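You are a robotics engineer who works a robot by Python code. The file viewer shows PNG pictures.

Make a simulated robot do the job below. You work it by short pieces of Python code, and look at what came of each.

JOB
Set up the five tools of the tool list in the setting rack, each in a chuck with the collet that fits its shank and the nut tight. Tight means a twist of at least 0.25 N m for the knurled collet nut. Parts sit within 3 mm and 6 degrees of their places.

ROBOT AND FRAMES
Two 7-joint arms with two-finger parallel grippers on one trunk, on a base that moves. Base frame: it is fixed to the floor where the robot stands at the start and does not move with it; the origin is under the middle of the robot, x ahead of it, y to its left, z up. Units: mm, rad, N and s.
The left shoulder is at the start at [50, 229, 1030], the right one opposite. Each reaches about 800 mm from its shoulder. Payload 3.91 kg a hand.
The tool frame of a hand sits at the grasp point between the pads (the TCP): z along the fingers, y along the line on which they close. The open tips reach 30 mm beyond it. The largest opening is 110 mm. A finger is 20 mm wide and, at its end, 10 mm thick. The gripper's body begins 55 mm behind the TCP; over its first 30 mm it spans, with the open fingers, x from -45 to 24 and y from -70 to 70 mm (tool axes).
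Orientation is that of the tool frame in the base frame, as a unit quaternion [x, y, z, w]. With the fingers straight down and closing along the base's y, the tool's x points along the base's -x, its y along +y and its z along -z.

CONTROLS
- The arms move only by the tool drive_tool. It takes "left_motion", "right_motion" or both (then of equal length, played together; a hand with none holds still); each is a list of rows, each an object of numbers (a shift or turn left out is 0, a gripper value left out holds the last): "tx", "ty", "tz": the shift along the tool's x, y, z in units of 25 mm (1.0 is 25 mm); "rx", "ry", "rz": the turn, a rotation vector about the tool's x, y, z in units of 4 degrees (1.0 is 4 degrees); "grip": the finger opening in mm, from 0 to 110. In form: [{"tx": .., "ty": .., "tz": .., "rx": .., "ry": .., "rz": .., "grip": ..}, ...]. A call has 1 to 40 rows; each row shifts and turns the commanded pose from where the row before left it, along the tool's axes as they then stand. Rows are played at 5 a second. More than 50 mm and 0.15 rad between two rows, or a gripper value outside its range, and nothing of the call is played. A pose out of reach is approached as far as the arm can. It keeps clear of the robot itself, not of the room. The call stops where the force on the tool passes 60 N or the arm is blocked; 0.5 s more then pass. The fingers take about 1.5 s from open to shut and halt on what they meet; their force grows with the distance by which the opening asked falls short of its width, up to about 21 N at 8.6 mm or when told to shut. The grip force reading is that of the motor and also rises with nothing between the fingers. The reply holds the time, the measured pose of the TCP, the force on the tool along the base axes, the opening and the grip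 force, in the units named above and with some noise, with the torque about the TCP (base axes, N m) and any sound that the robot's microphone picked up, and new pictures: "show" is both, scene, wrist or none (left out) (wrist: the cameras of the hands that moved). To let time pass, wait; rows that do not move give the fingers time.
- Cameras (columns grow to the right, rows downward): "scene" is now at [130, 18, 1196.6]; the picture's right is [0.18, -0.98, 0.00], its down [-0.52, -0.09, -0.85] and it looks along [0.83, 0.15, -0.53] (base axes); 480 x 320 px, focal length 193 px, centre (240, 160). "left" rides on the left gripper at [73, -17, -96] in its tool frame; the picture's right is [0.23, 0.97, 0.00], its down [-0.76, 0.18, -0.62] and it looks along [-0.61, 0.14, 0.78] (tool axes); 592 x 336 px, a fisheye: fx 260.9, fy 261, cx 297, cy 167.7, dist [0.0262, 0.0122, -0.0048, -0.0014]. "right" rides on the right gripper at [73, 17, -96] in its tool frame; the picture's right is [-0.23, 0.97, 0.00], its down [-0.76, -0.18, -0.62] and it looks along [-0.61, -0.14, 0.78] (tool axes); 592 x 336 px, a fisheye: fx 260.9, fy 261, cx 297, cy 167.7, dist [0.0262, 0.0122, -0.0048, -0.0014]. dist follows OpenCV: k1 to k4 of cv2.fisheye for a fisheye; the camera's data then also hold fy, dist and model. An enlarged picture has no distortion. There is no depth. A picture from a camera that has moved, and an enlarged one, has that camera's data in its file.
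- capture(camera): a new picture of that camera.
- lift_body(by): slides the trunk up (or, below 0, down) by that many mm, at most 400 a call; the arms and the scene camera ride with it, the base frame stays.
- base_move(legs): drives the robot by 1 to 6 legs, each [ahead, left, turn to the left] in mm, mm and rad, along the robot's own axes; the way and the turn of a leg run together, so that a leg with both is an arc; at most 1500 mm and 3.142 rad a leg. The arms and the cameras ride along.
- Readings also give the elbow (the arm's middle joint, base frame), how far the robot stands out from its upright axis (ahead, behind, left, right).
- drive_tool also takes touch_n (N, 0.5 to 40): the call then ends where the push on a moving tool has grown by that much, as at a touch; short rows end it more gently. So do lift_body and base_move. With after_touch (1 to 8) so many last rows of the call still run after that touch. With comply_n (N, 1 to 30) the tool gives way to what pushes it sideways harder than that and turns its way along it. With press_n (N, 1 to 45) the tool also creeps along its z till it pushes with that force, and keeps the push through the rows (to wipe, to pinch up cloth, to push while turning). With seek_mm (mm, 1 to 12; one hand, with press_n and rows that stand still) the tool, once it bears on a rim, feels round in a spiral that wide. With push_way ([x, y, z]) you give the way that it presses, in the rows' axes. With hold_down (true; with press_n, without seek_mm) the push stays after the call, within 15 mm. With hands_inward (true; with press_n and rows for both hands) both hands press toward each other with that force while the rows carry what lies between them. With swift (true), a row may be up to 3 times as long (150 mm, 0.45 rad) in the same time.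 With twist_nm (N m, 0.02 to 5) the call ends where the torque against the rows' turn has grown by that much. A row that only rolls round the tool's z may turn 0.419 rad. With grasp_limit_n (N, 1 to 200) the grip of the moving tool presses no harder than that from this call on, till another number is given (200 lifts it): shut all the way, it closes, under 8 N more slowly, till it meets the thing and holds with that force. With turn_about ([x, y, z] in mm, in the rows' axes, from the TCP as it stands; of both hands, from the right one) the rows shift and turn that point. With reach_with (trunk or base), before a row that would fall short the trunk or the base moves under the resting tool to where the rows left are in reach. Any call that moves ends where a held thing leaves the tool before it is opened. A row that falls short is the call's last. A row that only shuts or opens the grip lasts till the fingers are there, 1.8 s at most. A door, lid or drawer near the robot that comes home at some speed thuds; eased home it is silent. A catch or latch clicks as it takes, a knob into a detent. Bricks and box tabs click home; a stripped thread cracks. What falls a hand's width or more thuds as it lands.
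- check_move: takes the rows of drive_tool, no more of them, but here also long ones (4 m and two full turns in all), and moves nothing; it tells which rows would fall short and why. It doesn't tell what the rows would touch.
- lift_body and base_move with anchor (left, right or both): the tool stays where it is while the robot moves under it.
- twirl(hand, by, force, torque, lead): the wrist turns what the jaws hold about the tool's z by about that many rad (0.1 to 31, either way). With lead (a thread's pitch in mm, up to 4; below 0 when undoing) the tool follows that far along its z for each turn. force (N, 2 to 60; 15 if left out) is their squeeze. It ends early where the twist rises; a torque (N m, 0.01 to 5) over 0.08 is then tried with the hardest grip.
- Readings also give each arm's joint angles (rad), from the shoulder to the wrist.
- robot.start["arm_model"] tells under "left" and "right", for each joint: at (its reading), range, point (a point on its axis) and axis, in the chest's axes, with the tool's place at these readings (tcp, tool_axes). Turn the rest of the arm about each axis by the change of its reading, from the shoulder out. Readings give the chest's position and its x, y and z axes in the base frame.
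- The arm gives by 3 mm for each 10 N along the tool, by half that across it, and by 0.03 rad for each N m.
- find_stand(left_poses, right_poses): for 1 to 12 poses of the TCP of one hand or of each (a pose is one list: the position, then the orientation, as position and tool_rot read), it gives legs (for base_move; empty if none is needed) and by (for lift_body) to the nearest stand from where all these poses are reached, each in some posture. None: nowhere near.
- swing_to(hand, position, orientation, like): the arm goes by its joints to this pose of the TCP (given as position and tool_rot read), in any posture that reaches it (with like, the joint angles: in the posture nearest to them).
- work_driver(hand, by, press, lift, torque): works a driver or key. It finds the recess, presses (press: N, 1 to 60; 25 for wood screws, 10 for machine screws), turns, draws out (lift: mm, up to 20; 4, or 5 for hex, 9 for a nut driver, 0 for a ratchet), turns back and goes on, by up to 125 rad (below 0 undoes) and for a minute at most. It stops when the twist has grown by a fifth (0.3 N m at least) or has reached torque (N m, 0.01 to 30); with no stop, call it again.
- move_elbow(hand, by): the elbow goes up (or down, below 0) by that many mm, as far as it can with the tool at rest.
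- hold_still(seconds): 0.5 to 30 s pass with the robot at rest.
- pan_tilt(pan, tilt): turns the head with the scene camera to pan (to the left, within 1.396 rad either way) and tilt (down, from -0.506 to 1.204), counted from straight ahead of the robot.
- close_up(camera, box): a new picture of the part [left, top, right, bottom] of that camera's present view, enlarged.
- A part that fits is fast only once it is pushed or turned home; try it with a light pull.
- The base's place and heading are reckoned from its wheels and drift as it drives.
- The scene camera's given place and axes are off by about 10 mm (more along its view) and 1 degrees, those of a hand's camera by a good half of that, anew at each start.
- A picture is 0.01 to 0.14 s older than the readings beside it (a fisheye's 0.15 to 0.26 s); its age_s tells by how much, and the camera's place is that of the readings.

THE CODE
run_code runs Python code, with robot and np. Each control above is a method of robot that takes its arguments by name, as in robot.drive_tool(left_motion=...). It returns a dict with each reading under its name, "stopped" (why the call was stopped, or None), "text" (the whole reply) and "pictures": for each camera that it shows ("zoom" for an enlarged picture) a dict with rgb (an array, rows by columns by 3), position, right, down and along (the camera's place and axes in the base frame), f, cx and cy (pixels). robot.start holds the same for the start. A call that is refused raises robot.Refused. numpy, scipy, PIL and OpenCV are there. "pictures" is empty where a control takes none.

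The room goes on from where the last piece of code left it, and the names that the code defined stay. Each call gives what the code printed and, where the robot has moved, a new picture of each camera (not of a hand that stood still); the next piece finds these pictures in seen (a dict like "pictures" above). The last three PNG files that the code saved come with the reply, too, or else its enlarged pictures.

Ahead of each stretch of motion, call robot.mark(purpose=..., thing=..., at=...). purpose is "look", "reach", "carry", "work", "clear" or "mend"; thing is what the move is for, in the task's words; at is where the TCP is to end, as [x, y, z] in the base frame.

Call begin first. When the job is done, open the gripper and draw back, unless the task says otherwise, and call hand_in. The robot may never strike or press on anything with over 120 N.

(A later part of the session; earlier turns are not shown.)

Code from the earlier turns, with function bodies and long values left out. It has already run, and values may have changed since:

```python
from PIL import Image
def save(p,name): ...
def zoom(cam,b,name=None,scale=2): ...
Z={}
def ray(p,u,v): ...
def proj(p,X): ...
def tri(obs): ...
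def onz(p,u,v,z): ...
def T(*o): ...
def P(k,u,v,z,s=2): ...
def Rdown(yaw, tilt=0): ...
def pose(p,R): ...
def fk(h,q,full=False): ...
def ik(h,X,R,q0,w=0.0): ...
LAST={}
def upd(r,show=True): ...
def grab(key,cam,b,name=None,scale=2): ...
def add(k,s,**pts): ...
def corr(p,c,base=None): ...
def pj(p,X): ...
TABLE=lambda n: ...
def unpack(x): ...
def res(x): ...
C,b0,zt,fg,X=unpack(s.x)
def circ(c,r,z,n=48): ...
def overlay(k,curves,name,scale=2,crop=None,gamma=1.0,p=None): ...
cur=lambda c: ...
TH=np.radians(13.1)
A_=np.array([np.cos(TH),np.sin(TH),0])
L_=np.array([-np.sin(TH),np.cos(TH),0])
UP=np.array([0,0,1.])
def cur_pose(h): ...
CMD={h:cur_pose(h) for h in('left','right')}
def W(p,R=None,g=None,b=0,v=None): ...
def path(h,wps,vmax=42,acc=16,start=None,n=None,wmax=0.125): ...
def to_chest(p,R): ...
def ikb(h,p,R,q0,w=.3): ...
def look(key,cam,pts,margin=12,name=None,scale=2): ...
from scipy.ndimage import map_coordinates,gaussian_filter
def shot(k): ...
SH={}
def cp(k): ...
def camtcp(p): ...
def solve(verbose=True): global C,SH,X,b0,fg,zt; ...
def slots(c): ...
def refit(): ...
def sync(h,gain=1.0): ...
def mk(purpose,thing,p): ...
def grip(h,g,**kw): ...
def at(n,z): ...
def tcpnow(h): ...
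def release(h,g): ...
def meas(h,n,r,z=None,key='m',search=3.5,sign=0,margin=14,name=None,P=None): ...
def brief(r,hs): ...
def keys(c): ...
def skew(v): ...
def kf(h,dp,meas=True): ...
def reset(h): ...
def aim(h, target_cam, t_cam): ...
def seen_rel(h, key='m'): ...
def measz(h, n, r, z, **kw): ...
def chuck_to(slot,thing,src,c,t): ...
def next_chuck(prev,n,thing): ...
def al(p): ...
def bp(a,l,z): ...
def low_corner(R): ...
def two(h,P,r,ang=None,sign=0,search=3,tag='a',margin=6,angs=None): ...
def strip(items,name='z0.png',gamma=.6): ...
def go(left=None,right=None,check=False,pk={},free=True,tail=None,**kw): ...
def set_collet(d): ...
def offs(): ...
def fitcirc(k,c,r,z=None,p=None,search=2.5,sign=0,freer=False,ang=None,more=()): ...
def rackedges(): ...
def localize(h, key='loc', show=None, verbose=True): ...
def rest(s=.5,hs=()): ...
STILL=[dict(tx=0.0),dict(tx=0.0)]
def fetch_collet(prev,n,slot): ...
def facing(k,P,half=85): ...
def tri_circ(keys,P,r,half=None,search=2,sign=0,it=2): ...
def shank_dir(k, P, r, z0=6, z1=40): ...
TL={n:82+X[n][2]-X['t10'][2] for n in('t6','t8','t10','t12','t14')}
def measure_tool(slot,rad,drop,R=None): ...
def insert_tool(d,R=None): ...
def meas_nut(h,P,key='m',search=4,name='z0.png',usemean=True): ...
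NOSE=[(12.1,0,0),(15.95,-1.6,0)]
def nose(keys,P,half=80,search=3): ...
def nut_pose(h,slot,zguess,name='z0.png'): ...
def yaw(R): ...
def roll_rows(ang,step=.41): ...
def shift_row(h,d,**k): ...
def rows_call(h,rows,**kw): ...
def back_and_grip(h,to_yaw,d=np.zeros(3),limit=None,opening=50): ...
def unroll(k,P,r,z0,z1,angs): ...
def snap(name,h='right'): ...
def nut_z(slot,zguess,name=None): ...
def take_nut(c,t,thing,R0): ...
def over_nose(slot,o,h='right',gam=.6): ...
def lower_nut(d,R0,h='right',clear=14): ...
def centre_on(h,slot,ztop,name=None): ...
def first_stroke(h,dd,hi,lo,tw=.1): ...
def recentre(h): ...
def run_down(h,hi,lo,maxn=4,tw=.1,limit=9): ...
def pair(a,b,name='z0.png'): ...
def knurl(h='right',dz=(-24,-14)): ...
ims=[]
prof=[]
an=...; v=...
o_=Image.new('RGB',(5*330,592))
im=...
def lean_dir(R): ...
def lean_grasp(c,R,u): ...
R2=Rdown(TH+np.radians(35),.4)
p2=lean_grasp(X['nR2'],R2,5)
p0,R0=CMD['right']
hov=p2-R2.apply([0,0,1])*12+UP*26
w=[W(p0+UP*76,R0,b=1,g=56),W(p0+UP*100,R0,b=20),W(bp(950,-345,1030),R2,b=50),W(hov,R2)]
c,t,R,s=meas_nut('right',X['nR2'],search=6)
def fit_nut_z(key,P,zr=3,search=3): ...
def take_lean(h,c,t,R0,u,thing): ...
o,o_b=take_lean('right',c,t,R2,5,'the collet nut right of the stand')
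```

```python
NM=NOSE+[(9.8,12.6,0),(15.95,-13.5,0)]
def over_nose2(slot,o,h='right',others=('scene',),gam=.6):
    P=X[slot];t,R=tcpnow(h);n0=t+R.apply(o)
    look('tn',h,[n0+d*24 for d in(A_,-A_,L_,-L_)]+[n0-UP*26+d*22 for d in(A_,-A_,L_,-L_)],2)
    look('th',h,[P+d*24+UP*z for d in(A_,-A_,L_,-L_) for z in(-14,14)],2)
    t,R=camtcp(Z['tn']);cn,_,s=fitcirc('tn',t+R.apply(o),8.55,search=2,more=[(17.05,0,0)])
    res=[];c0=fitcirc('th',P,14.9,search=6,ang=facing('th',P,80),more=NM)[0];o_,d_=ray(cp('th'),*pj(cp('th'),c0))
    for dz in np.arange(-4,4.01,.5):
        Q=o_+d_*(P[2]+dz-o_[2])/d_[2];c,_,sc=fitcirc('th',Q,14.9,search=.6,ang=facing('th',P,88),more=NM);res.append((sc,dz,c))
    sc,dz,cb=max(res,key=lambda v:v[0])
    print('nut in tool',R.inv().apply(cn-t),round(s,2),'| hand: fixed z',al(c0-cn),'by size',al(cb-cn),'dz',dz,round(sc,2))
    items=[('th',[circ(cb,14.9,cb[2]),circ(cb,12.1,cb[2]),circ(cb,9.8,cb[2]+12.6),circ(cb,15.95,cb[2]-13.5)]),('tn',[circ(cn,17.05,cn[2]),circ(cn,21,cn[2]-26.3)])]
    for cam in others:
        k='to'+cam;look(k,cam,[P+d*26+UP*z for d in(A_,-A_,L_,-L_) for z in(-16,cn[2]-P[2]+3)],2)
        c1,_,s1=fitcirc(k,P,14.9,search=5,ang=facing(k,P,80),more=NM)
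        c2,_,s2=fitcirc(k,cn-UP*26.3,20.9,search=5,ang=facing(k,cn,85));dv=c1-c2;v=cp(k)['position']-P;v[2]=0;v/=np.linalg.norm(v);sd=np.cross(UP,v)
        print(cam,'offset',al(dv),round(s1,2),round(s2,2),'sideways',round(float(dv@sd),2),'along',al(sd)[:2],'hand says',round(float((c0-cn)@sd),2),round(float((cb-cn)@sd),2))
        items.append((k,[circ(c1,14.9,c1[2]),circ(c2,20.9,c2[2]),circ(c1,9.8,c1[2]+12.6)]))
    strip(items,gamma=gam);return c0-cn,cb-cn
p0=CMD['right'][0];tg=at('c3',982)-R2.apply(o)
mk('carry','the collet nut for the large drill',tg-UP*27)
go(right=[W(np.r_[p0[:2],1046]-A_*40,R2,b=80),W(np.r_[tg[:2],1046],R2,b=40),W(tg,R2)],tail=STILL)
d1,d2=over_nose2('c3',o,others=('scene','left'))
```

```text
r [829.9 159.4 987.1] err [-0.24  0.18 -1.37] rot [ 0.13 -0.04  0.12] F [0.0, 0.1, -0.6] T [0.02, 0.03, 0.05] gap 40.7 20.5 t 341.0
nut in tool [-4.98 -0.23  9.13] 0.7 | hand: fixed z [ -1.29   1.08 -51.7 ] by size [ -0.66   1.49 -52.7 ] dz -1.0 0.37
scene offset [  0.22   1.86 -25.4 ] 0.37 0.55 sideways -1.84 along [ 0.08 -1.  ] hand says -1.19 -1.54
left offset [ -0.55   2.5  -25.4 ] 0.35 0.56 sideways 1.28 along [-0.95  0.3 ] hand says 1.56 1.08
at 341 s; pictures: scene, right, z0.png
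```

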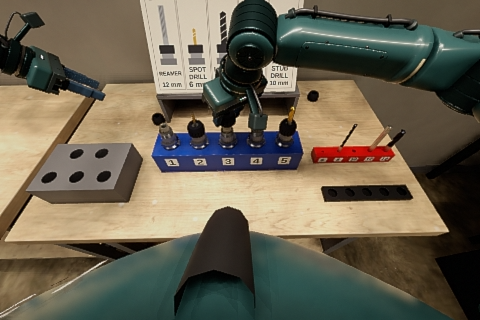

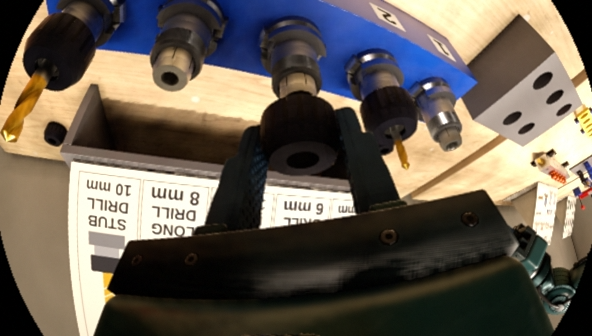

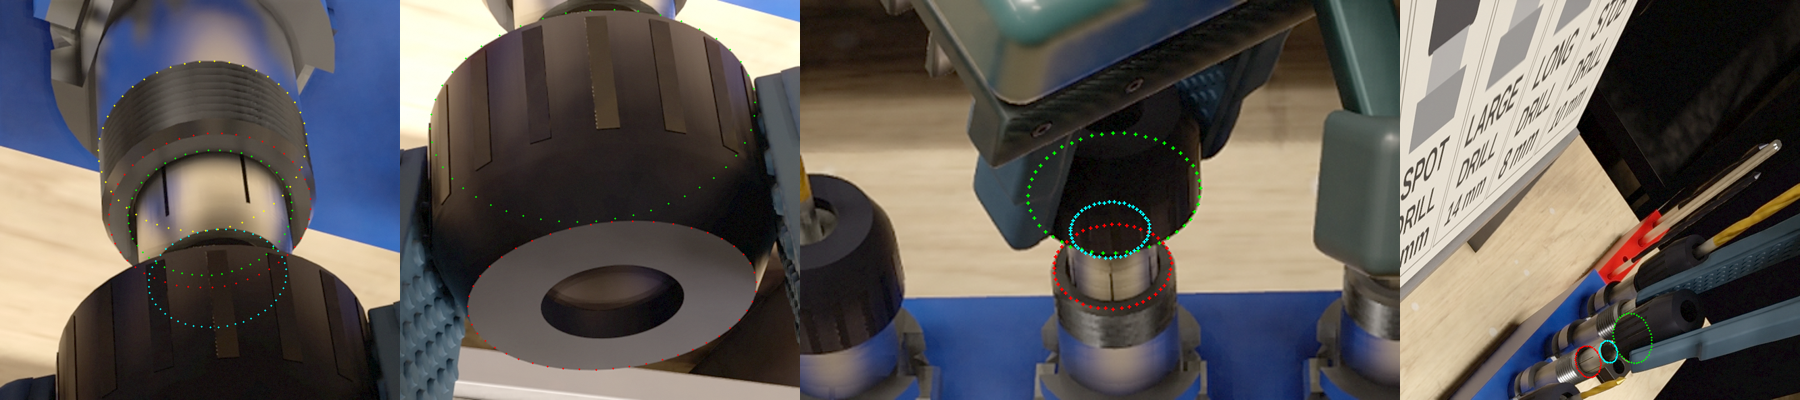

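```python
d=A_*-.7+L_*1.7+UP*-52.2
ov,zn=lower_nut(d,R2)
def stand_up(h,o,hi,dz=-5.5):
    p,R=CMD[h];axis=p+R.apply(o);y=yaw_h(R);y1=y+min(hi-y,20) if hi>y else y+max(hi-y,-20)
    release(h,52)
    go(**{h:[W(np.r_[axis[:2],axis[2]+dz+6.3],Rdown(TH+np.radians(y1)),g=52,v=20)]},pk=dict(acc=25))
    return rows_call(h,roll_rows(-np.radians(hi-y1))+STILL)
def yaw_h(R): y=R.apply([0,1,0]);return (np.degrees(np.arctan2(-y[0],y[1])-TH)+135)%360-135
yaw=yaw_h
assert ov>-3
mk('work','the collet nut for the large drill',at('c3',953))
stand_up('right',o,165)
nut_z('c3',951,'z1.png')
dd=centre_on('right','c3',950.7,'z0.png');print(al(dd))
```

```text
r [827.4 161.  963. ] err [-1.49  0.18 14.1 ] rot [ 0.15 -0.15  0.22] F [-0.2, -0.8, 0.3] T [-0.01, -0.04, 0.03] gap 40.7 21.0 t 343.4
    ["stopped in row 10 (right hand): the force on the tool changed by as much as was asked; the commanded pose now lies on the row's line, as far along as the tool got"]
overlap -2.1000000000000227
r [827.4 161.  963. ] err [-1.49  0.18  0.01] rot [ 0.15 -0.15  0.22] F [0.0, 0.6, -0.6] T [0.0, 0.04, -0.01] gap 51.5 0.0 t 344.0
r [831.7 168.  957.4] err [-2.75  1.33  0.08] rot [ 0.1  -0.35  0.14] F [0.3, -0.4, -0.3] T [0.02, 0.0, 0.02] gap 51.5 0.0 t 346.3
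r [832.  167.6 957.6] err [-1.52  0.57  0.25] rot [-0.01  0.28  0.27] F [-0.9, 0.3, -0.5] T [-0.01, -0.02, 0.02] gap 51.5 0.1 t 347.7
    yaw 165.3 q [1.522, 0.134, -1.529, 1.428, 1.522, -1.599, -1.616] elbow [ 742.45 -302.55 1138.5 ]
c3 nut top 949.73 side -0.21 score 0.39
nut d [-4.13  1.68  0.  ] score 0.62 in tool [-0.96  1.71  7.26]
tcp z 957.6
[-2.07 -0.96 -0.83]
at 348 s; pictures: scene, right, z1.png, z0.png
```

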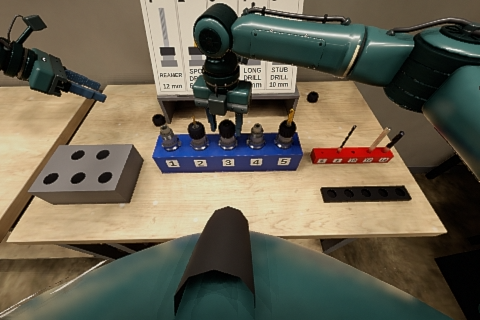

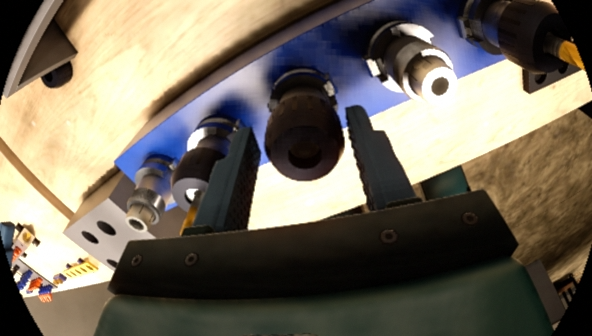

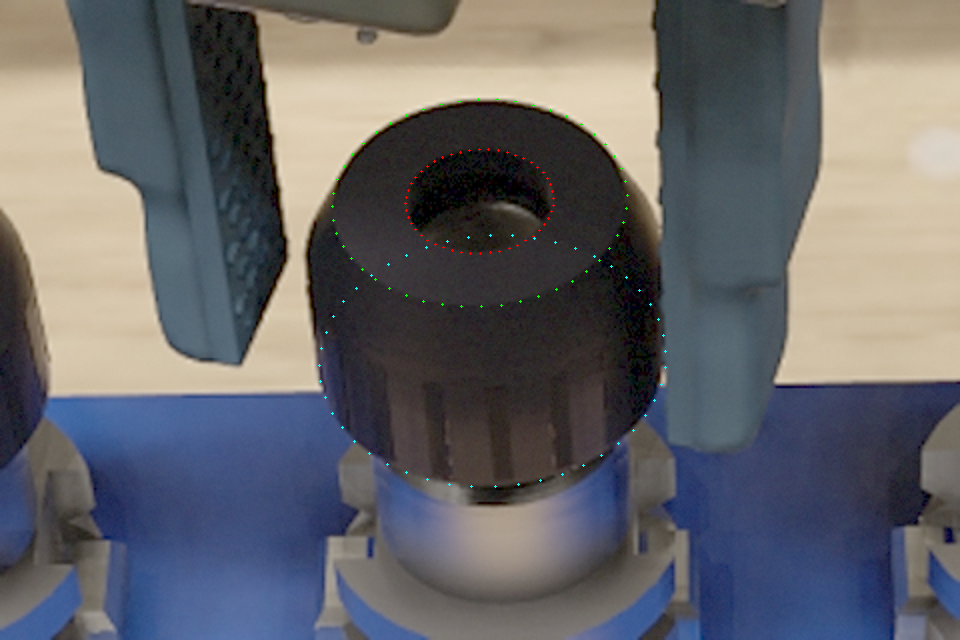

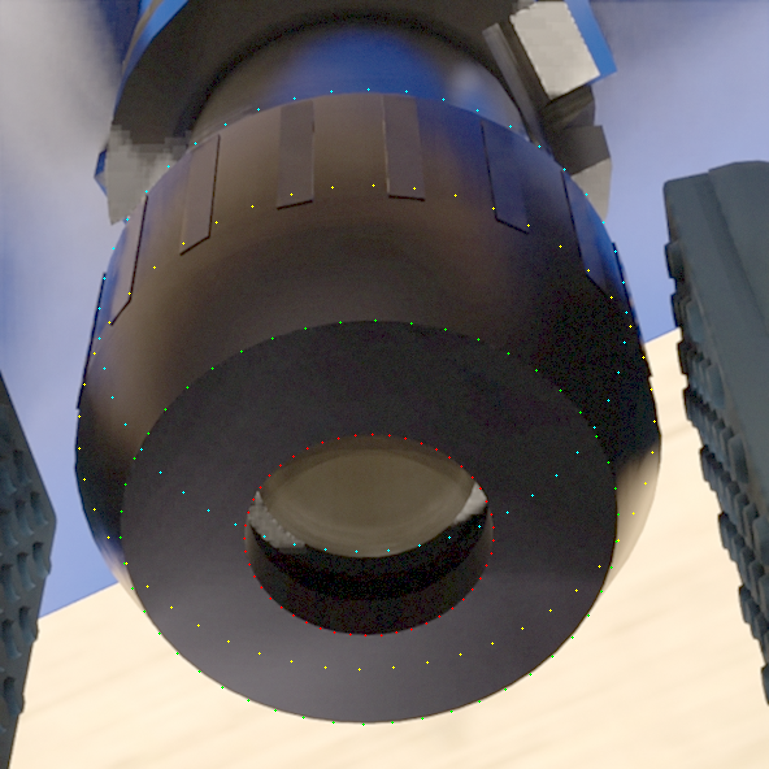

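```python
def loose_run(h,dd,hi0,hi,lo):
    y0=yaw(cur_pose(h)[1]);r=first_stroke(h,dd,hi0,lo);print('first',(y0-yaw(cur_pose(h)[1]))%360)
    if not r['stopped']: r=run_down(h,hi,lo,maxn=3)
    return r
r=loose_run('right',dd,165,182,-85)
nut_z('c3',946,'z1.png')
```

```text
r [831.9 165.1 956.8] err [ 0.18 -0.53  0.28] rot [0.11 0.28 0.04] F [-0.7, 0.8, 0.5] T [-0.01, 0.0, -0.01] gap 41.3 8.1 t 349.1
    yaw 165.1 q [1.518, 0.143, -1.531, 1.442, 1.518, -1.597, -1.606] elbow [ 744.16 -306.23 1143.7 ]
r [834.2 165.  956.7] err [ 2.58 -0.75  0.98] rot [-0.14 -0.14 -0.05] F [4.4, -0.8, -0.3] T [0.11, -0.22, 0.04] gap 40.6 7.6 t 353.5
    yaw -85.0 q [1.428, 0.131, -1.412, 1.44, 1.405, -1.693, 2.749] elbow [ 737.95 -303.35 1116.3 ]
first 250.32392389416307
r [831.3 165.3 955.9] err [-0.98 -0.33  1.36] rot [-0.14  0.15  0.07] F [-0.9, 0.9, 0.8] T [0.02, 0.01, -0.05] gap 40.8 8.2 t 358.1
    yaw 182.1 q [1.515, 0.14, -1.536, 1.436, 1.515, -1.592, -1.906] elbow [ 742.68 -307.74 1137.2 ]
r [833.9 164.9 953.9] err [ 1.62 -0.73 -0.64] rot [ 0.04 -0.27 -0.03] F [2.4, -0.7, -0.3] T [0.02, -0.15, 0.04] gap 40.7 8.0 t 361.9
    yaw -85.0 q [1.419, 0.133, -1.417, 1.438, 1.4, -1.681, 2.747] elbow [ 738.57 -304.21 1114.9 ]
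r [831.5 165.4 955.9] err [-1.14 -0.12  2.53] rot [-0.12  0.03  0.3 ] F [0.2, 0.2, 0.3] T [0.05, 0.01, -0.03] gap 41.1 8.3 t 366.3
    yaw 182.3 q [1.517, 0.14, -1.529, 1.44, 1.513, -1.602, -1.906] elbow [ 740.59 -307.87 1136.8 ]
r [833.2 164.4 954.1] err [ 0.56 -1.12  0.73] rot [-0.08 -0.04 -0.12] F [2.4, -0.9, 0.3] T [0.05, -0.04, 0.07] gap 40.6 7.6 t 370.7
    yaw -85.1 q [1.419, 0.134, -1.419, 1.438, 1.4, -1.682, 2.747] elbow [ 740.34 -304.11 1112.9 ]
r [832.5 164.4 953. ] err [-0.5  -0.99  0.68] rot [-0.27  0.25  0.3 ] F [1.4, 0.0, 0.5] T [-0.03, 0.03, -0.02] gap 41.0 8.6 t 375.1
    yaw 182.3 q [1.529, 0.14, -1.548, 1.435, 1.529, -1.587, -1.909] elbow [ 739.4  -310.36 1138.  ]
r [834.5 164.8 951.5] err [ 1.5  -0.59 -0.82] rot [0.15 0.07 0.04] F [2.4, 1.1, 0.1] T [0.11, -0.1, 0.04] gap 40.9 8.3 t 378.8
    yaw -85.0 q [1.431, 0.14, -1.431, 1.438, 1.419, -1.667, 2.744] elbow [ 738.25 -305.17 1115.7 ]
turned 801.7875675771324
c3 nut top 945.12 side 0.29 score 0.2
at 379 s; pictures: scene, right, z1.png
```

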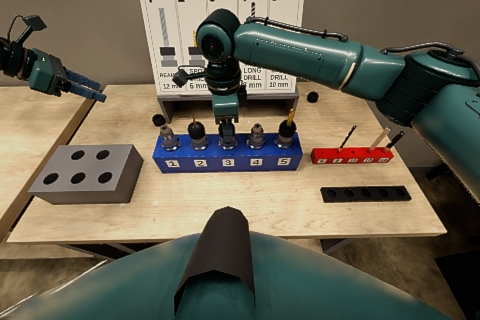

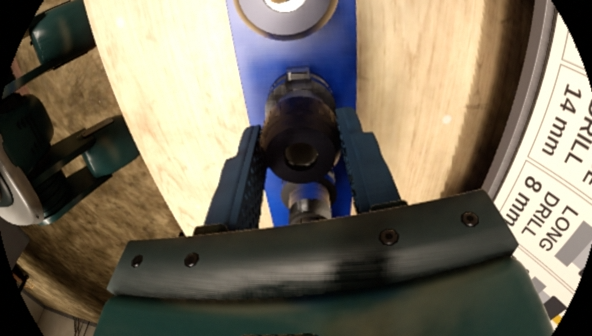

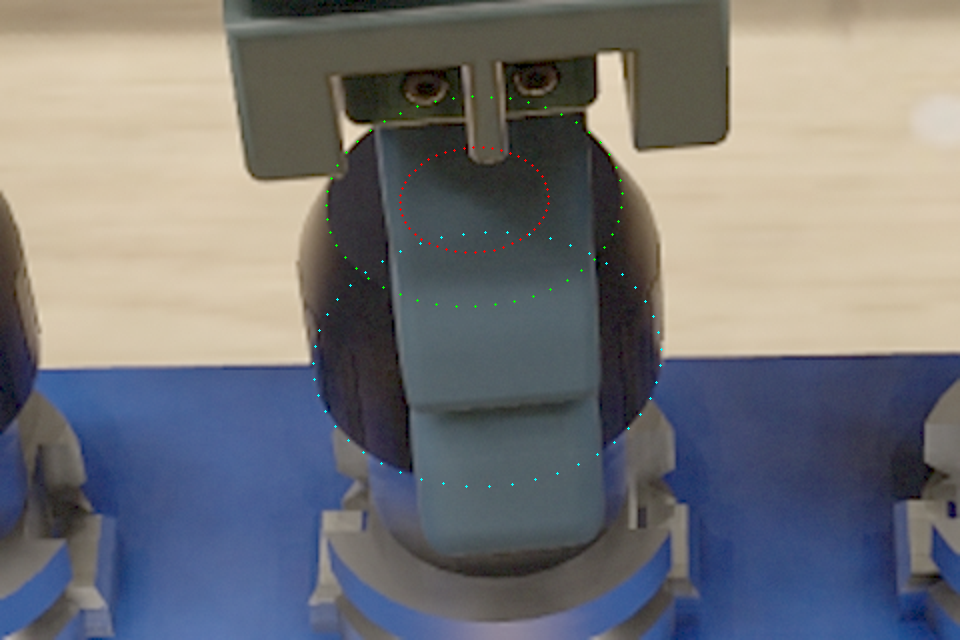

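```python
R1=Rdown(TH+np.radians(8),.72);p1=lean_grasp(X['nR1'],R1,3);print(al(p1))
p0,R0=CMD['right']
hov=p1-R1.apply([0,0,1])*18+UP*28
w=[W(p0+UP*50,R0,b=1,g=56),W(p0+UP*110,R0,b=40),W(bp(890,-250,1075),Rdown(TH-np.radians(20),.2),b=60),W(bp(1010,-350,1030),Rdown(TH+np.radians(8),.6),b=60),W(hov,R1)]
r=go(right=w+[W(p1,R1)],check=True)
if 'every row' in r['text']:
    mk('clear','the collet nut for the large drill',p0+UP*80);release('right',54)
    mk('reach','the far collet nut',p1)
    go(right=w,tail=STILL)
    c,t,R,s=meas_nut('right',X['nR1'],search=6);print(al(np.array(LAST['right_elbow'])),LAST['right_joint angles'])
    b=fit_nut_z('m',c,search=1.5);print(al(b[0]-X['nR1']),b[1:])
```

```text
[1122.22 -348.05  829.97]
26 every row is in reach
r [832.1 165.3 952.1] err [-0.9  -0.09 -0.22] rot [-0.33 -0.   -0.12] F [-0.2, 0.4, 0.7] T [0.0, 0.0, 0.02] gap 54.0 0.1 t 379.3
r [1159.5  -88.   873.8] err [-1.33  0.91  2.3 ] rot [-0.15  0.   -0.09] F [1.1, 1.1, -0.1] T [0.02, 0.01, -0.02] gap 56.2 0.1 t 384.6
nut d [4.58 1.14 0.  ] score 0.29 in tool [ 8.47  0.57 56.81]
[ 698.42 -418.49 1076.  ] [1.264, 0.517, -1.415, 0.794, 1.255, -0.675, 0.183]
[ 2.29  1.01 -0.05] (0.5677859612033967, np.float64(1.0))
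at 385 s; pictures: scene, right, z0.png
```

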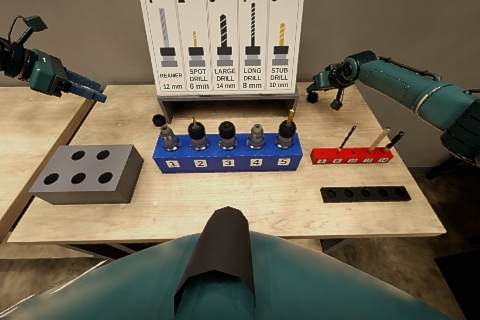

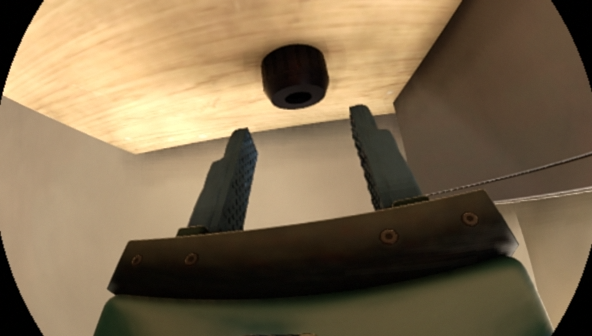

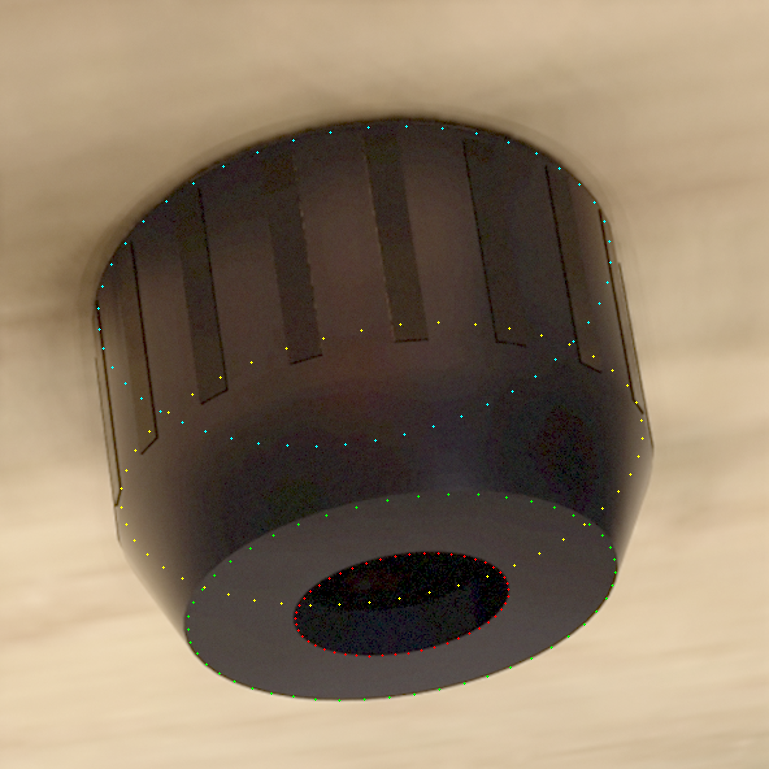

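```python
def take_lean(h,c,t,R0,u,thing):
    p=aim(h,lean_grasp(c,R0,u),t);mk('reach',thing,p)
    r=go(**{h:[W(p,R0,v=12)]},grasp_limit_n=200)
    r=grip(h,0);assert 39<r[h+'_finger_gap']<44
    rest(.5)
    c2,t,R,s=meas_nut(h,np.r_[c[:2],824.4],search=5,name=None);b=fit_nut_z('m',c2,search=1.5,zr=2.5);print('by size',R.inv().apply(b[0]-t),b[1:])
    cb=b[0];overlay('m',[circ(cb,8.55,cb[2]),circ(cb,17.05,cb[2]),circ(cb,21,cb[2]-26.3),circ(cb,21,cb[2]-9)],'z0.png',1.3,gamma=.45)
    return R.inv().apply(b[0]-t)
o=take_lean('right',b[0],t,R1,3,'the far collet nut')
```

```text
r [1170.7  -82.8  829.3] err [-1.69  0.15 -2.11] rot [-0.14  0.16 -0.21] F [0.6, -0.9, 0.3] T [-0.01, 0.01, -0.01] gap 56.2 0.0 t 386.1
r [1170.9  -82.9  829. ] err [-1.07  0.08 -1.7 ] rot [-0.11  0.12  0.06] F [0.9, 0.6, -0.1] T [0.01, 0.03, 0.01] gap 41.0 21.0 t 387.1
nut d [ 3.41 -0.79  0.  ] score 0.17 in tool [-12.    -0.84  18.06]
by size [-9.28 -0.3  14.35] (0.4231341591924858, np.float64(1.0))
at 388 s; pictures: scene, right, z0.png
```

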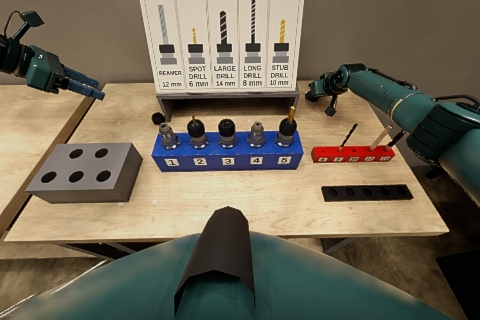

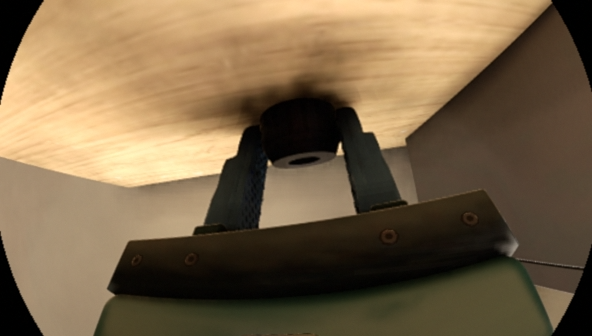

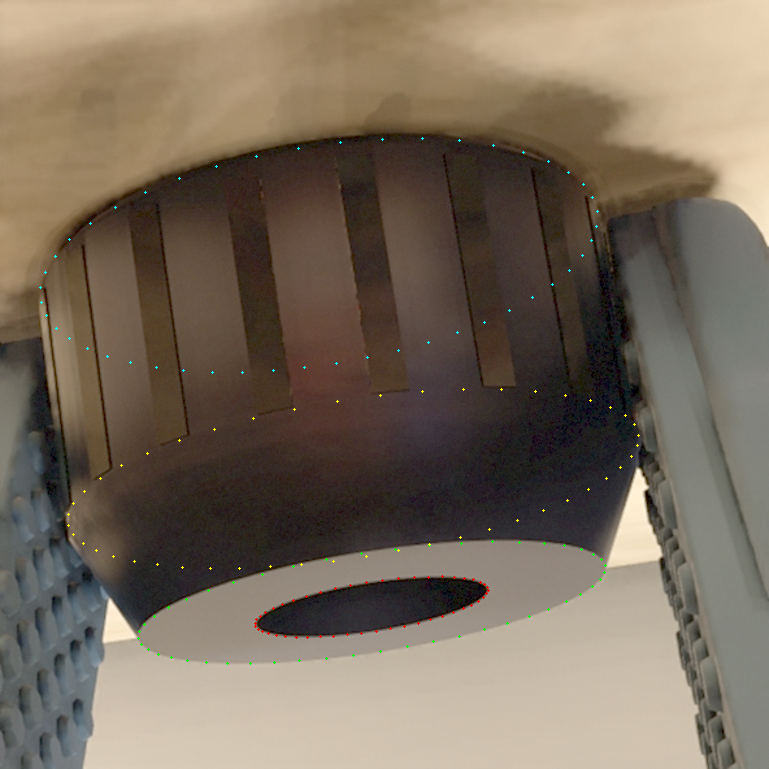

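```python
R4=Rdown(TH+np.radians(25),.72)
p0=CMD['right'][0];tg=at('c4',980)-R4.apply(o)
w=[W(p0+UP*50-A_*8,R1,b=20,v=25),W(bp(1070,-348,1045),R1,b=70),W(bp(880,-320,1050),R1,b=70),W(np.r_[tg[:2],1050],R4,b=45),W(tg,R4)]
r=go(right=w,check=True)
if 'every row' in r['text']:
    mk('carry','the collet nut for the long drill',tg-UP*25)
    go(right=w,tail=STILL)
    d1,d2=over_nose2('c4',o,others=('scene','left'))
```

```text
19 every row is in reach
r [840.3  82.3 983.9] err [ 0.53  0.42 -0.77] rot [0.26 0.17 0.2 ] F [0.0, -0.2, -0.9] T [-0.04, 0.01, 0.02] gap 41.0 20.9 t 392.0
nut in tool [-9.41 -0.25 14.46] 0.39 | hand: fixed z [  2.34   2.23 -50.98] by size [  0.11   1.45 -48.98] dz 2.0 0.3
scene offset [  1.08   0.78 -24.68] 0.33 0.18 sideways -0.92 along [-0.14 -0.99] hand says -2.53 -1.45
left offset [  0.55   6.24 -24.68] 0.29 0.2 sideways 1.07 along [-0.97  0.26] hand says -1.69 0.27
at 392 s; pictures: scene, right, z0.png
```

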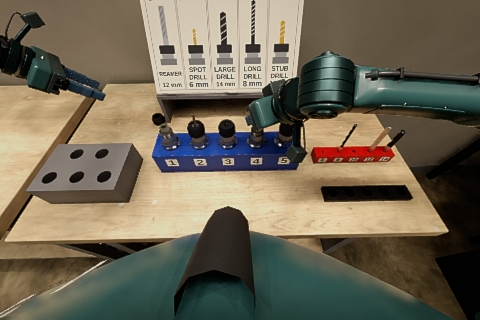

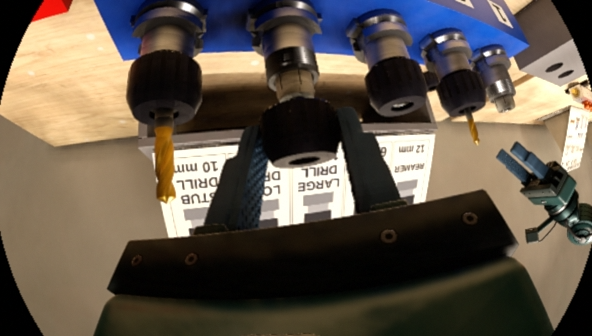

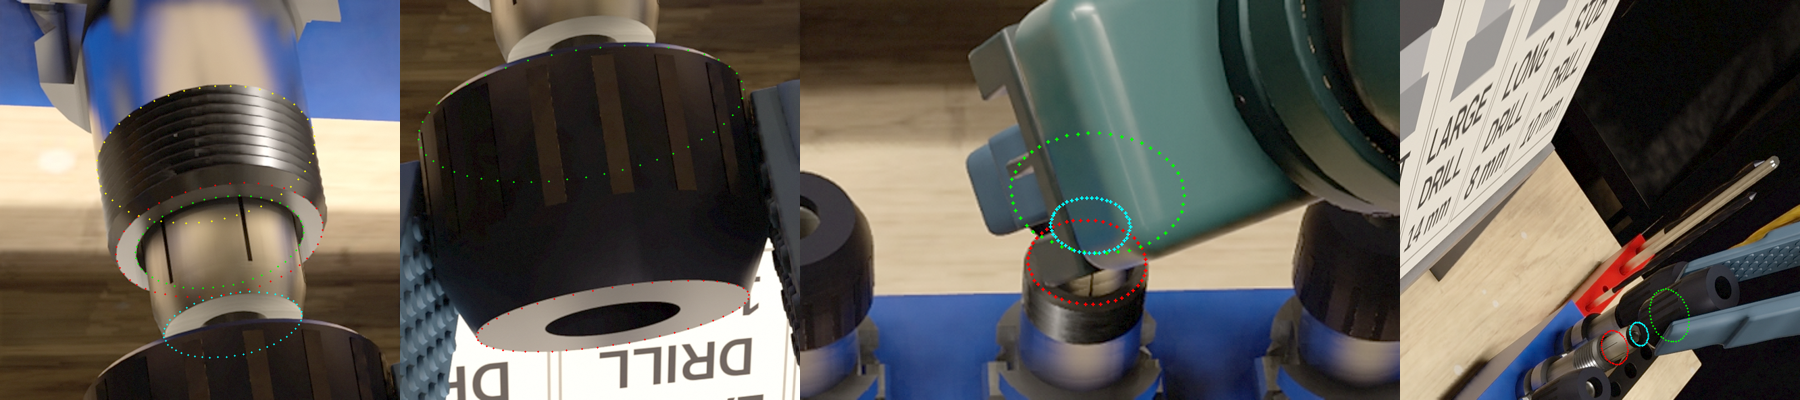

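```python
ov,zn=lower_nut(A_*.3+L_*1.5+UP*-50,R4)
assert -4<ov<7
mk('work','the collet nut for the long drill',at('c4',953))
stand_up('right',o,175,dz=-5.5+max(ov,0))
nut_z('c4',951,'z1.png')
dd=centre_on('right','c4',950.4,'z0.png');print(al(dd))
```

```text
r [840.2  83.6 962. ] err [ 0.16 -0.04 14.1 ] rot [ 0.38 -0.17  0.2 ] F [0.1, 0.0, -0.1] T [0.01, -0.04, -0.03] gap 41.0 20.7 t 394.2
    ["stopped in row 9 (right hand): the force on the tool changed by as much as was asked; the commanded pose now lies on the row's line, as far along as the tool got"]
overlap -2.1000000000000227
r [840.3  83.8 962.1] err [0.26 0.16 0.1 ] rot [-0.38  0.26  0.07] F [0.5, -0.7, -0.9] T [-0.02, 0.03, -0.01] gap 52.2 0.1 t 394.7
r [852.2  92.7 958.4] err [-0.96 -0.84  0.27] rot [0.1  0.06 0.05] F [-0.5, 0.3, 0.7] T [0.0, -0.02, 0.04] gap 52.2 0.1 t 397.9
r [852.3  92.2 958.4] err [-0.57 -1.07  0.08] rot [-0.03  0.23  0.26] F [0.3, -0.3, -0.5] T [0.03, -0.02, 0.01] gap 52.2 0.1 t 399.8
    yaw 175.3 q [1.543, 0.365, -1.538, 1.592, 1.548, -1.593, -1.854] elbow [ 728.96 -373.75 1144.1 ]
c4 nut top 950.47 side 0.35 score 0.39
nut d [-4.06  1.1   0.  ] score 0.65 in tool [-4.02 -0.39  8.64]
tcp z 958.4
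[-4.41  0.28 -2.28]
at 400 s; pictures: scene, right, z1.png, z0.png
```

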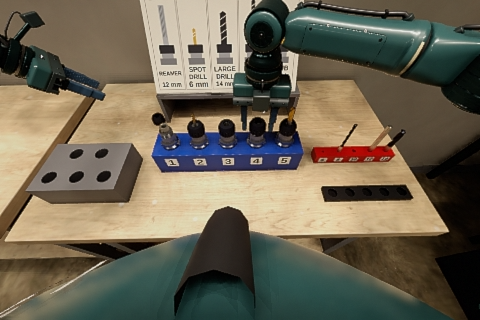

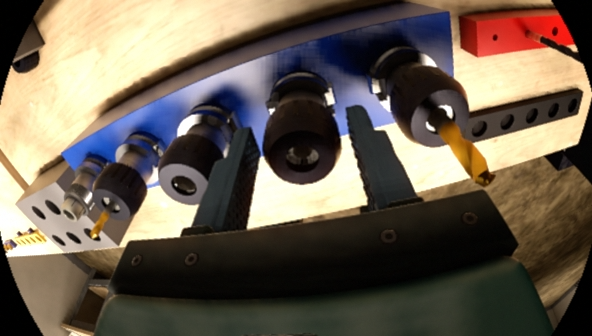

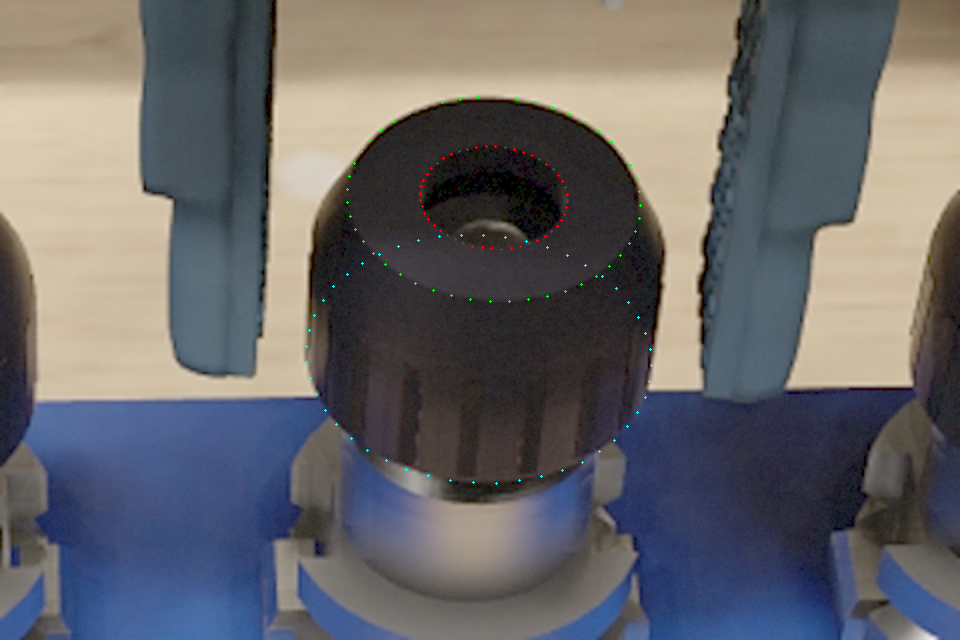

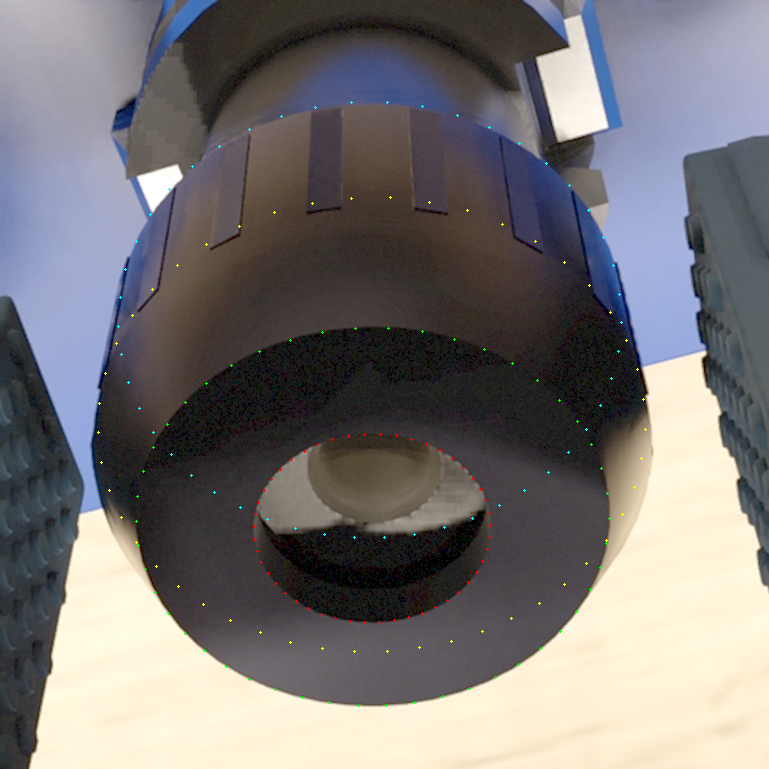

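```python
r=loose_run('right',dd+A_*.9,175,178,-85)
nut_z('c4',946)
```

```text
r [849.8  92.9 956.5] err [0.41 0.16 0.46] rot [0.09 0.24 0.15] F [-0.5, 0.9, -0.6] T [0.0, -0.02, 0.0] gap 41.8 7.7 t 401.5
    yaw 175.2 q [1.566, 0.368, -1.566, 1.609, 1.569, -1.576, -1.84] elbow [ 728.14 -378.59 1142.7 ]
r [850.7  92.  956.2] err [ 1.39 -0.88  0.96] rot [-0.24 -0.12 -0.04] F [1.7, -2.5, 0.0] T [-0.08, -0.1, 0.0] gap 41.8 8.4 t 405.3
    yaw -85.0 q [1.536, 0.367, -1.538, 1.609, 1.536, -1.595, 2.705] elbow [ 727.12 -378.14 1140.9 ]
first 260.3035958083534
r [849.9  93.6 955.9] err [0.33 1.1  1.76] rot [-0.14  0.1   0.15] F [-1.3, 1.1, 1.1] T [-0.03, 0.02, 0.02] gap 41.8 8.0 t 409.7
    yaw 178.2 q [1.525, 0.367, -1.546, 1.606, 1.531, -1.583, -1.892] elbow [ 725.58 -376.35 1144.6 ]
r [851.7  92.1 955.5] err [ 2.13 -0.4   1.36] rot [ 0.11 -0.23  0.13] F [1.3, 0.6, -0.3] T [0.06, -0.06, 0.06] gap 42.0 7.5 t 413.3
    yaw -84.9 q [1.463, 0.365, -1.463, 1.609, 1.471, -1.642, 2.695] elbow [ 728.54 -377.76 1122.5 ]
r [851.6  92.  955.1] err [ 1.84 -0.59  2.11] rot [-0.26  0.2   0.15] F [-1.4, -0.3, -0.1] T [0.02, -0.03, -0.05] gap 41.3 7.6 t 417.7
    yaw 178.2 q [1.548, 0.367, -1.557, 1.604, 1.552, -1.581, -1.894] elbow [ 726.8  -375.09 1139.5 ]
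r [851.   92.  952.9] err [ 1.24 -0.59 -0.09] rot [-0.08 -0.09  0.45] F [1.3, 1.3, -2.2] T [0.07, -0.08, 0.03] gap 40.5 7.4 t 421.8
    yaw -84.5 q [1.508, 0.367, -1.511, 1.607, 1.511, -1.611, 2.697] elbow [ 727.98 -376.19 1129.9 ]
r [849.6  92.7 953.4] err [-0.36 -0.09  1.95] rot [-0.14  0.1   0.26] F [0.4, -0.4, 1.7] T [-0.03, -0.02, 0.03] gap 41.4 8.1 t 426.8
    yaw 178.3 q [1.531, 0.367, -1.541, 1.606, 1.536, -1.588, -1.894] elbow [ 726.04 -377.48 1138.8 ]
r [850.8  92.3 952.2] err [ 0.84 -0.49  0.75] rot [-0.2   0.13  0.04] F [-0.8, -2.5, 1.6] T [0.01, -0.03, 0.0] gap 41.4 8.4 t 430.4
    yaw -85.0 q [1.504, 0.363, -1.497, 1.602, 1.511, -1.627, 2.697] elbow [ 726.75 -375.29 1128.1 ]
turned 788.9428735337654
c4 nut top 945.67 side 0.48 score 0.17
at 430 s; pictures: scene, right, 665_zoom.png
```

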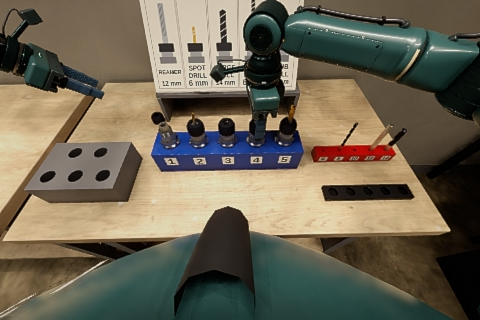

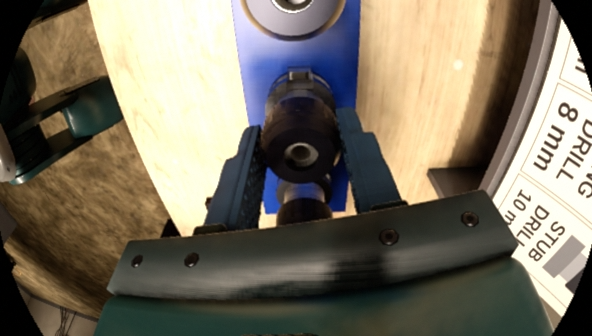

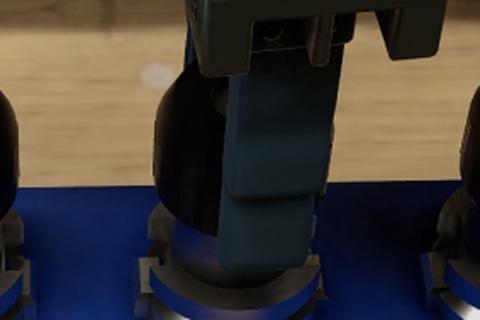

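```python
RM=Rdown(TH-np.radians(85))
def hover_tool(n,rad,name='z0.png'):
    P=np.r_[X[n][:2],830.3];t,R=tcpnow('right');P[2]+=(t[2]-cur_pose('right')[0][2])/2
    look('rg','right',[P+d*(rad+9) for d in(A_,-A_,L_,-L_)]+[X[n]+d*(rad+4) for d in(A_,-A_,L_,-L_)],3)
    c,_,s=fitcirc('rg',P,rad+.25,search=4.5,ang=facing('rg',P,88));t,R=camtcp(Z['rg'])
    print(n,'d',al(c-P),round(s,2),'in tool',R.inv().apply(c-t))
    overlay('rg',[circ(c,rad+.25,c[2]),circ(c,rad,X[n][2]-3+c[2]-830.3)],name,1.2,gamma=.7)
    return c,t,s
p0,R0=CMD['right']
mk('clear','the collet nut for the long drill',p0+UP*80);release('right',52)
mk('reach','the 14 mm large drill',at('t14',916))
go(right=[W(p0+UP*50,RM,b=1,g=52),W(p0+UP*100,RM,b=30),W(at('t14',1050),RM,b=60,g=27),W(at('t14',952),RM)],tail=STILL,grasp_limit_n=200)
c,t,s=hover_tool('t14',7)
```

```text
r [850.6  92.6 952. ] err [ 0.64 -0.19  0.55] rot [-0.2   0.13  0.04] F [-0.3, -0.5, 0.5] T [0.0, -0.01, -0.01] gap 52.2 0.0 t 431.0
r [ 938.3 -270.2  952.1] err [1.65 1.3  0.1 ] rot [-0.09  0.07  0.04] F [0.0, -0.9, -0.8] T [-0.02, -0.02, -0.02] gap 27.5 0.2 t 434.7
t14 d [0.02 2.51 0.  ] 0.16 in tool [  4.41  -0.67 122.06]
at 435 s; pictures: scene, right, z0.png
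```

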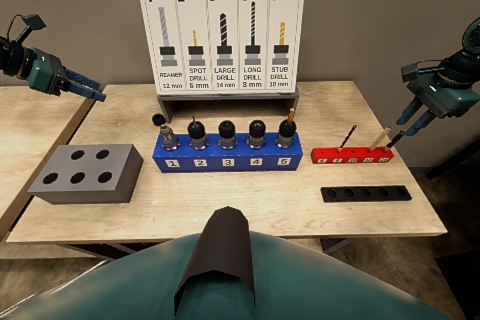

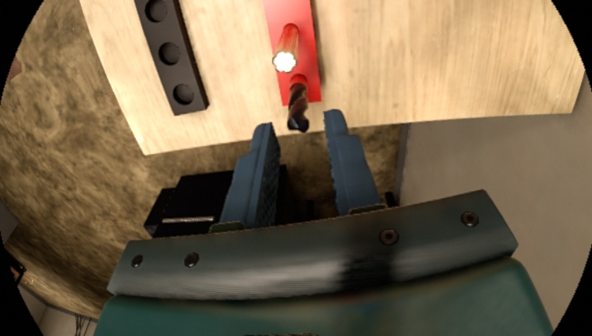

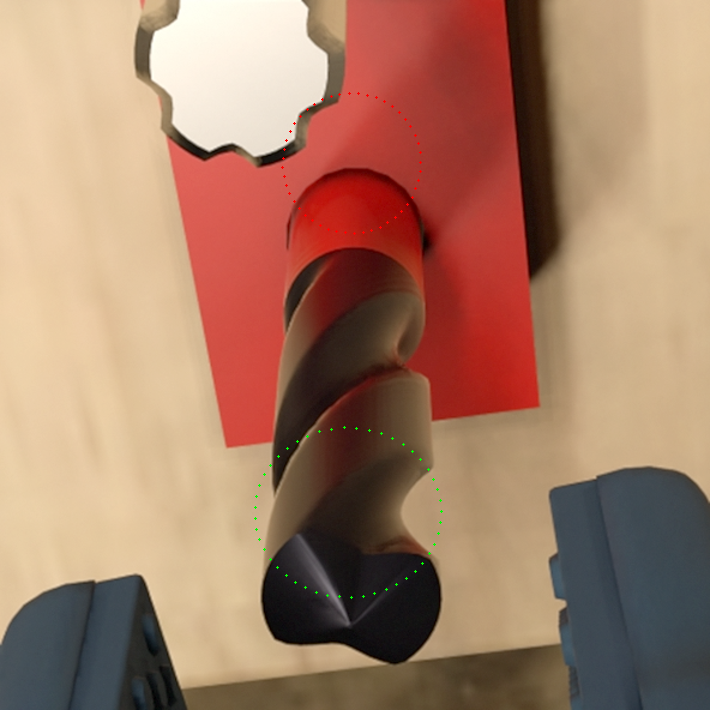

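```python
def hover_tool(n,rad,name='z0.png',shift=np.zeros(3)):
    P=np.r_[X[n][:2],830.3]+shift;t,R=tcpnow('right');P[2]+=(t[2]-cur_pose('right')[0][2])/2
    look('rg','right',[P+d*(rad+9) for d in(A_,-A_,L_,-L_)]+[X[n]+shift+d*(rad+4) for d in(A_,-A_,L_,-L_)],3)
    c,_,s=fitcirc('rg',P,rad+.25,search=4.5,ang=facing('rg',P,88));t,R=camtcp(Z['rg'])
    print(n,'d',al(c-P+shift),round(s,2),'in tool',R.inv().apply(c-t))
    overlay('rg',[circ(c,rad+.25,c[2]),circ(c,rad,X[n][2]-3+c[2]-830.3)],name,1.2,gamma=.7)
    return c,t,s
c,t,s=hover_tool('t14',7,name='z1.png',shift=-L_*5);assert s>.25
def take_tool(n,c,t,R0,rad,above=4):
    p=aim('right',np.r_[c[:2],X[n][2]+c[2]-830.3+above],t)
    go(right=[W(np.r_[p[:2],X[n][2]+33],R0,b=3,v=10),W(p,R0,v=14)])
    r=grip('right',0);assert abs(r['right_finger_gap']-2*rad+.7)<2
    return TL[n]+above
def measure_tool2(slot,rad,drop,zn=945.8):
    t,R=tcpnow('right');Pb=t+R.apply([0,0,drop]);q=at(slot,zn)
    look('th','right',[q+UP*34]+[q+d*24 for d in(A_,-A_,L_,-L_)],3)
    look('ts','scene',[q+UP*55,q+L_*24,q-L_*24-A_*20],3)
    cs=[fitcirc(k,q,17.05,search=7 if k=='th' else 3,more=[(8.55,0,0)]) for k in('th','ts')]
    Pq,e2=tri([(cp(k),*pj(cp(k),c[0])) for k,c in zip(('th','ts'),cs)])
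    sh=cs[1][0]-cs[0][0]      # lay the hand camera's frame on the scene camera's at the nut
    SH[shot('th')]=np.zeros(6);B=np.array([cp('th')[a] for a in('right','down','along')]);SH[shot('th')]=np.r_[B@sh,0,0,0]
    Pb,e1,s1,cb=tri_circ(['th','ts'],Pb+sh,rad,half=85,search=3,it=3);Pq=cs[1][0]
    print('nut',al(cs[0][0]),al(Pq),[round(c[2],2) for c in cs],'foot',al(Pb),e1,s1,'offset',al(Pq-Pb),'foot in tool',R.inv().apply(Pb-sh-t))
    for k in('th','ts'):
        o0,sl,s=shank_dir(k,Pb,rad,5,26);print(k,round(o0,2),round(np.degrees(sl),2),al(s))
    strip([(k,[circ(b_,rad,b_[2],24),circ(Pq,17.05,zn),circ(Pq,8.55,zn),circ(Pq,rad+.8,zn-3.8)]) for k,b_ in zip(['th','ts'],cb)],gamma=.45)
    return Pq-Pb
drop=take_tool('t14',c,t,RM,7)
p0=CMD['right'][0];hz=945.8+drop+10
mk('carry','the 14 mm large drill',at('q3',908+drop))
go(right=[W(p0+UP*36,RM,v=16,b=1),W(np.r_[p0[:2],1125],RM,b=70),W(at('q5',1125),RM,b=30),W(at('q3',1105),RM,b=25),W(at('q3',hz),RM)],tail=STILL)
d=measure_tool2('q3',7,drop,945.3)
```

```text
t14 d [-0.63 -5.06  0.  ] 0.57 in tool [ -3.07  -1.97 122.1 ]
r [ 938.1 -275.1  915.3] err [ 1.45 -0.28 -0.45] rot [-0.09  0.07  0.04] F [0.1, -0.1, -0.2] T [-0.01, 0.04, 0.02] gap 27.5 0.1 t 435.9
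r [ 937.7 -274.2  916.6] err [0.7  0.67 0.98] rot [-0.09  0.06  0.02] F [-0.2, 0.8, 0.9] T [-0.03, 0.02, 0.02] gap 13.0 20.9 t 436.7
r [ 835.8  163.7 1065.6] err [ 0.11 -1.38  0.85] rot [-0.09  0.07  0.04] F [1.5, 0.5, -0.8] T [0.03, -0.02, -0.02] gap 13.0 21.1 t 441.3
nut [848.06 -32.02 945.3 ] [851.91 -28.7  945.3 ] [0.35, 0.35] foot [853.16 -27.23 954.21] [0.36 0.36] [0.5, 0.19] offset [-1.25 -1.47 -8.91] foot in tool [  0.94  -0.16 110.81]
th 0.2 -0.23 [-0.99  0.13  0.  ]
ts 0.5 0.0 [ 0.09 -1.    0.  ]
at 441 s; pictures: scene, right, z1.png, z0.png
```

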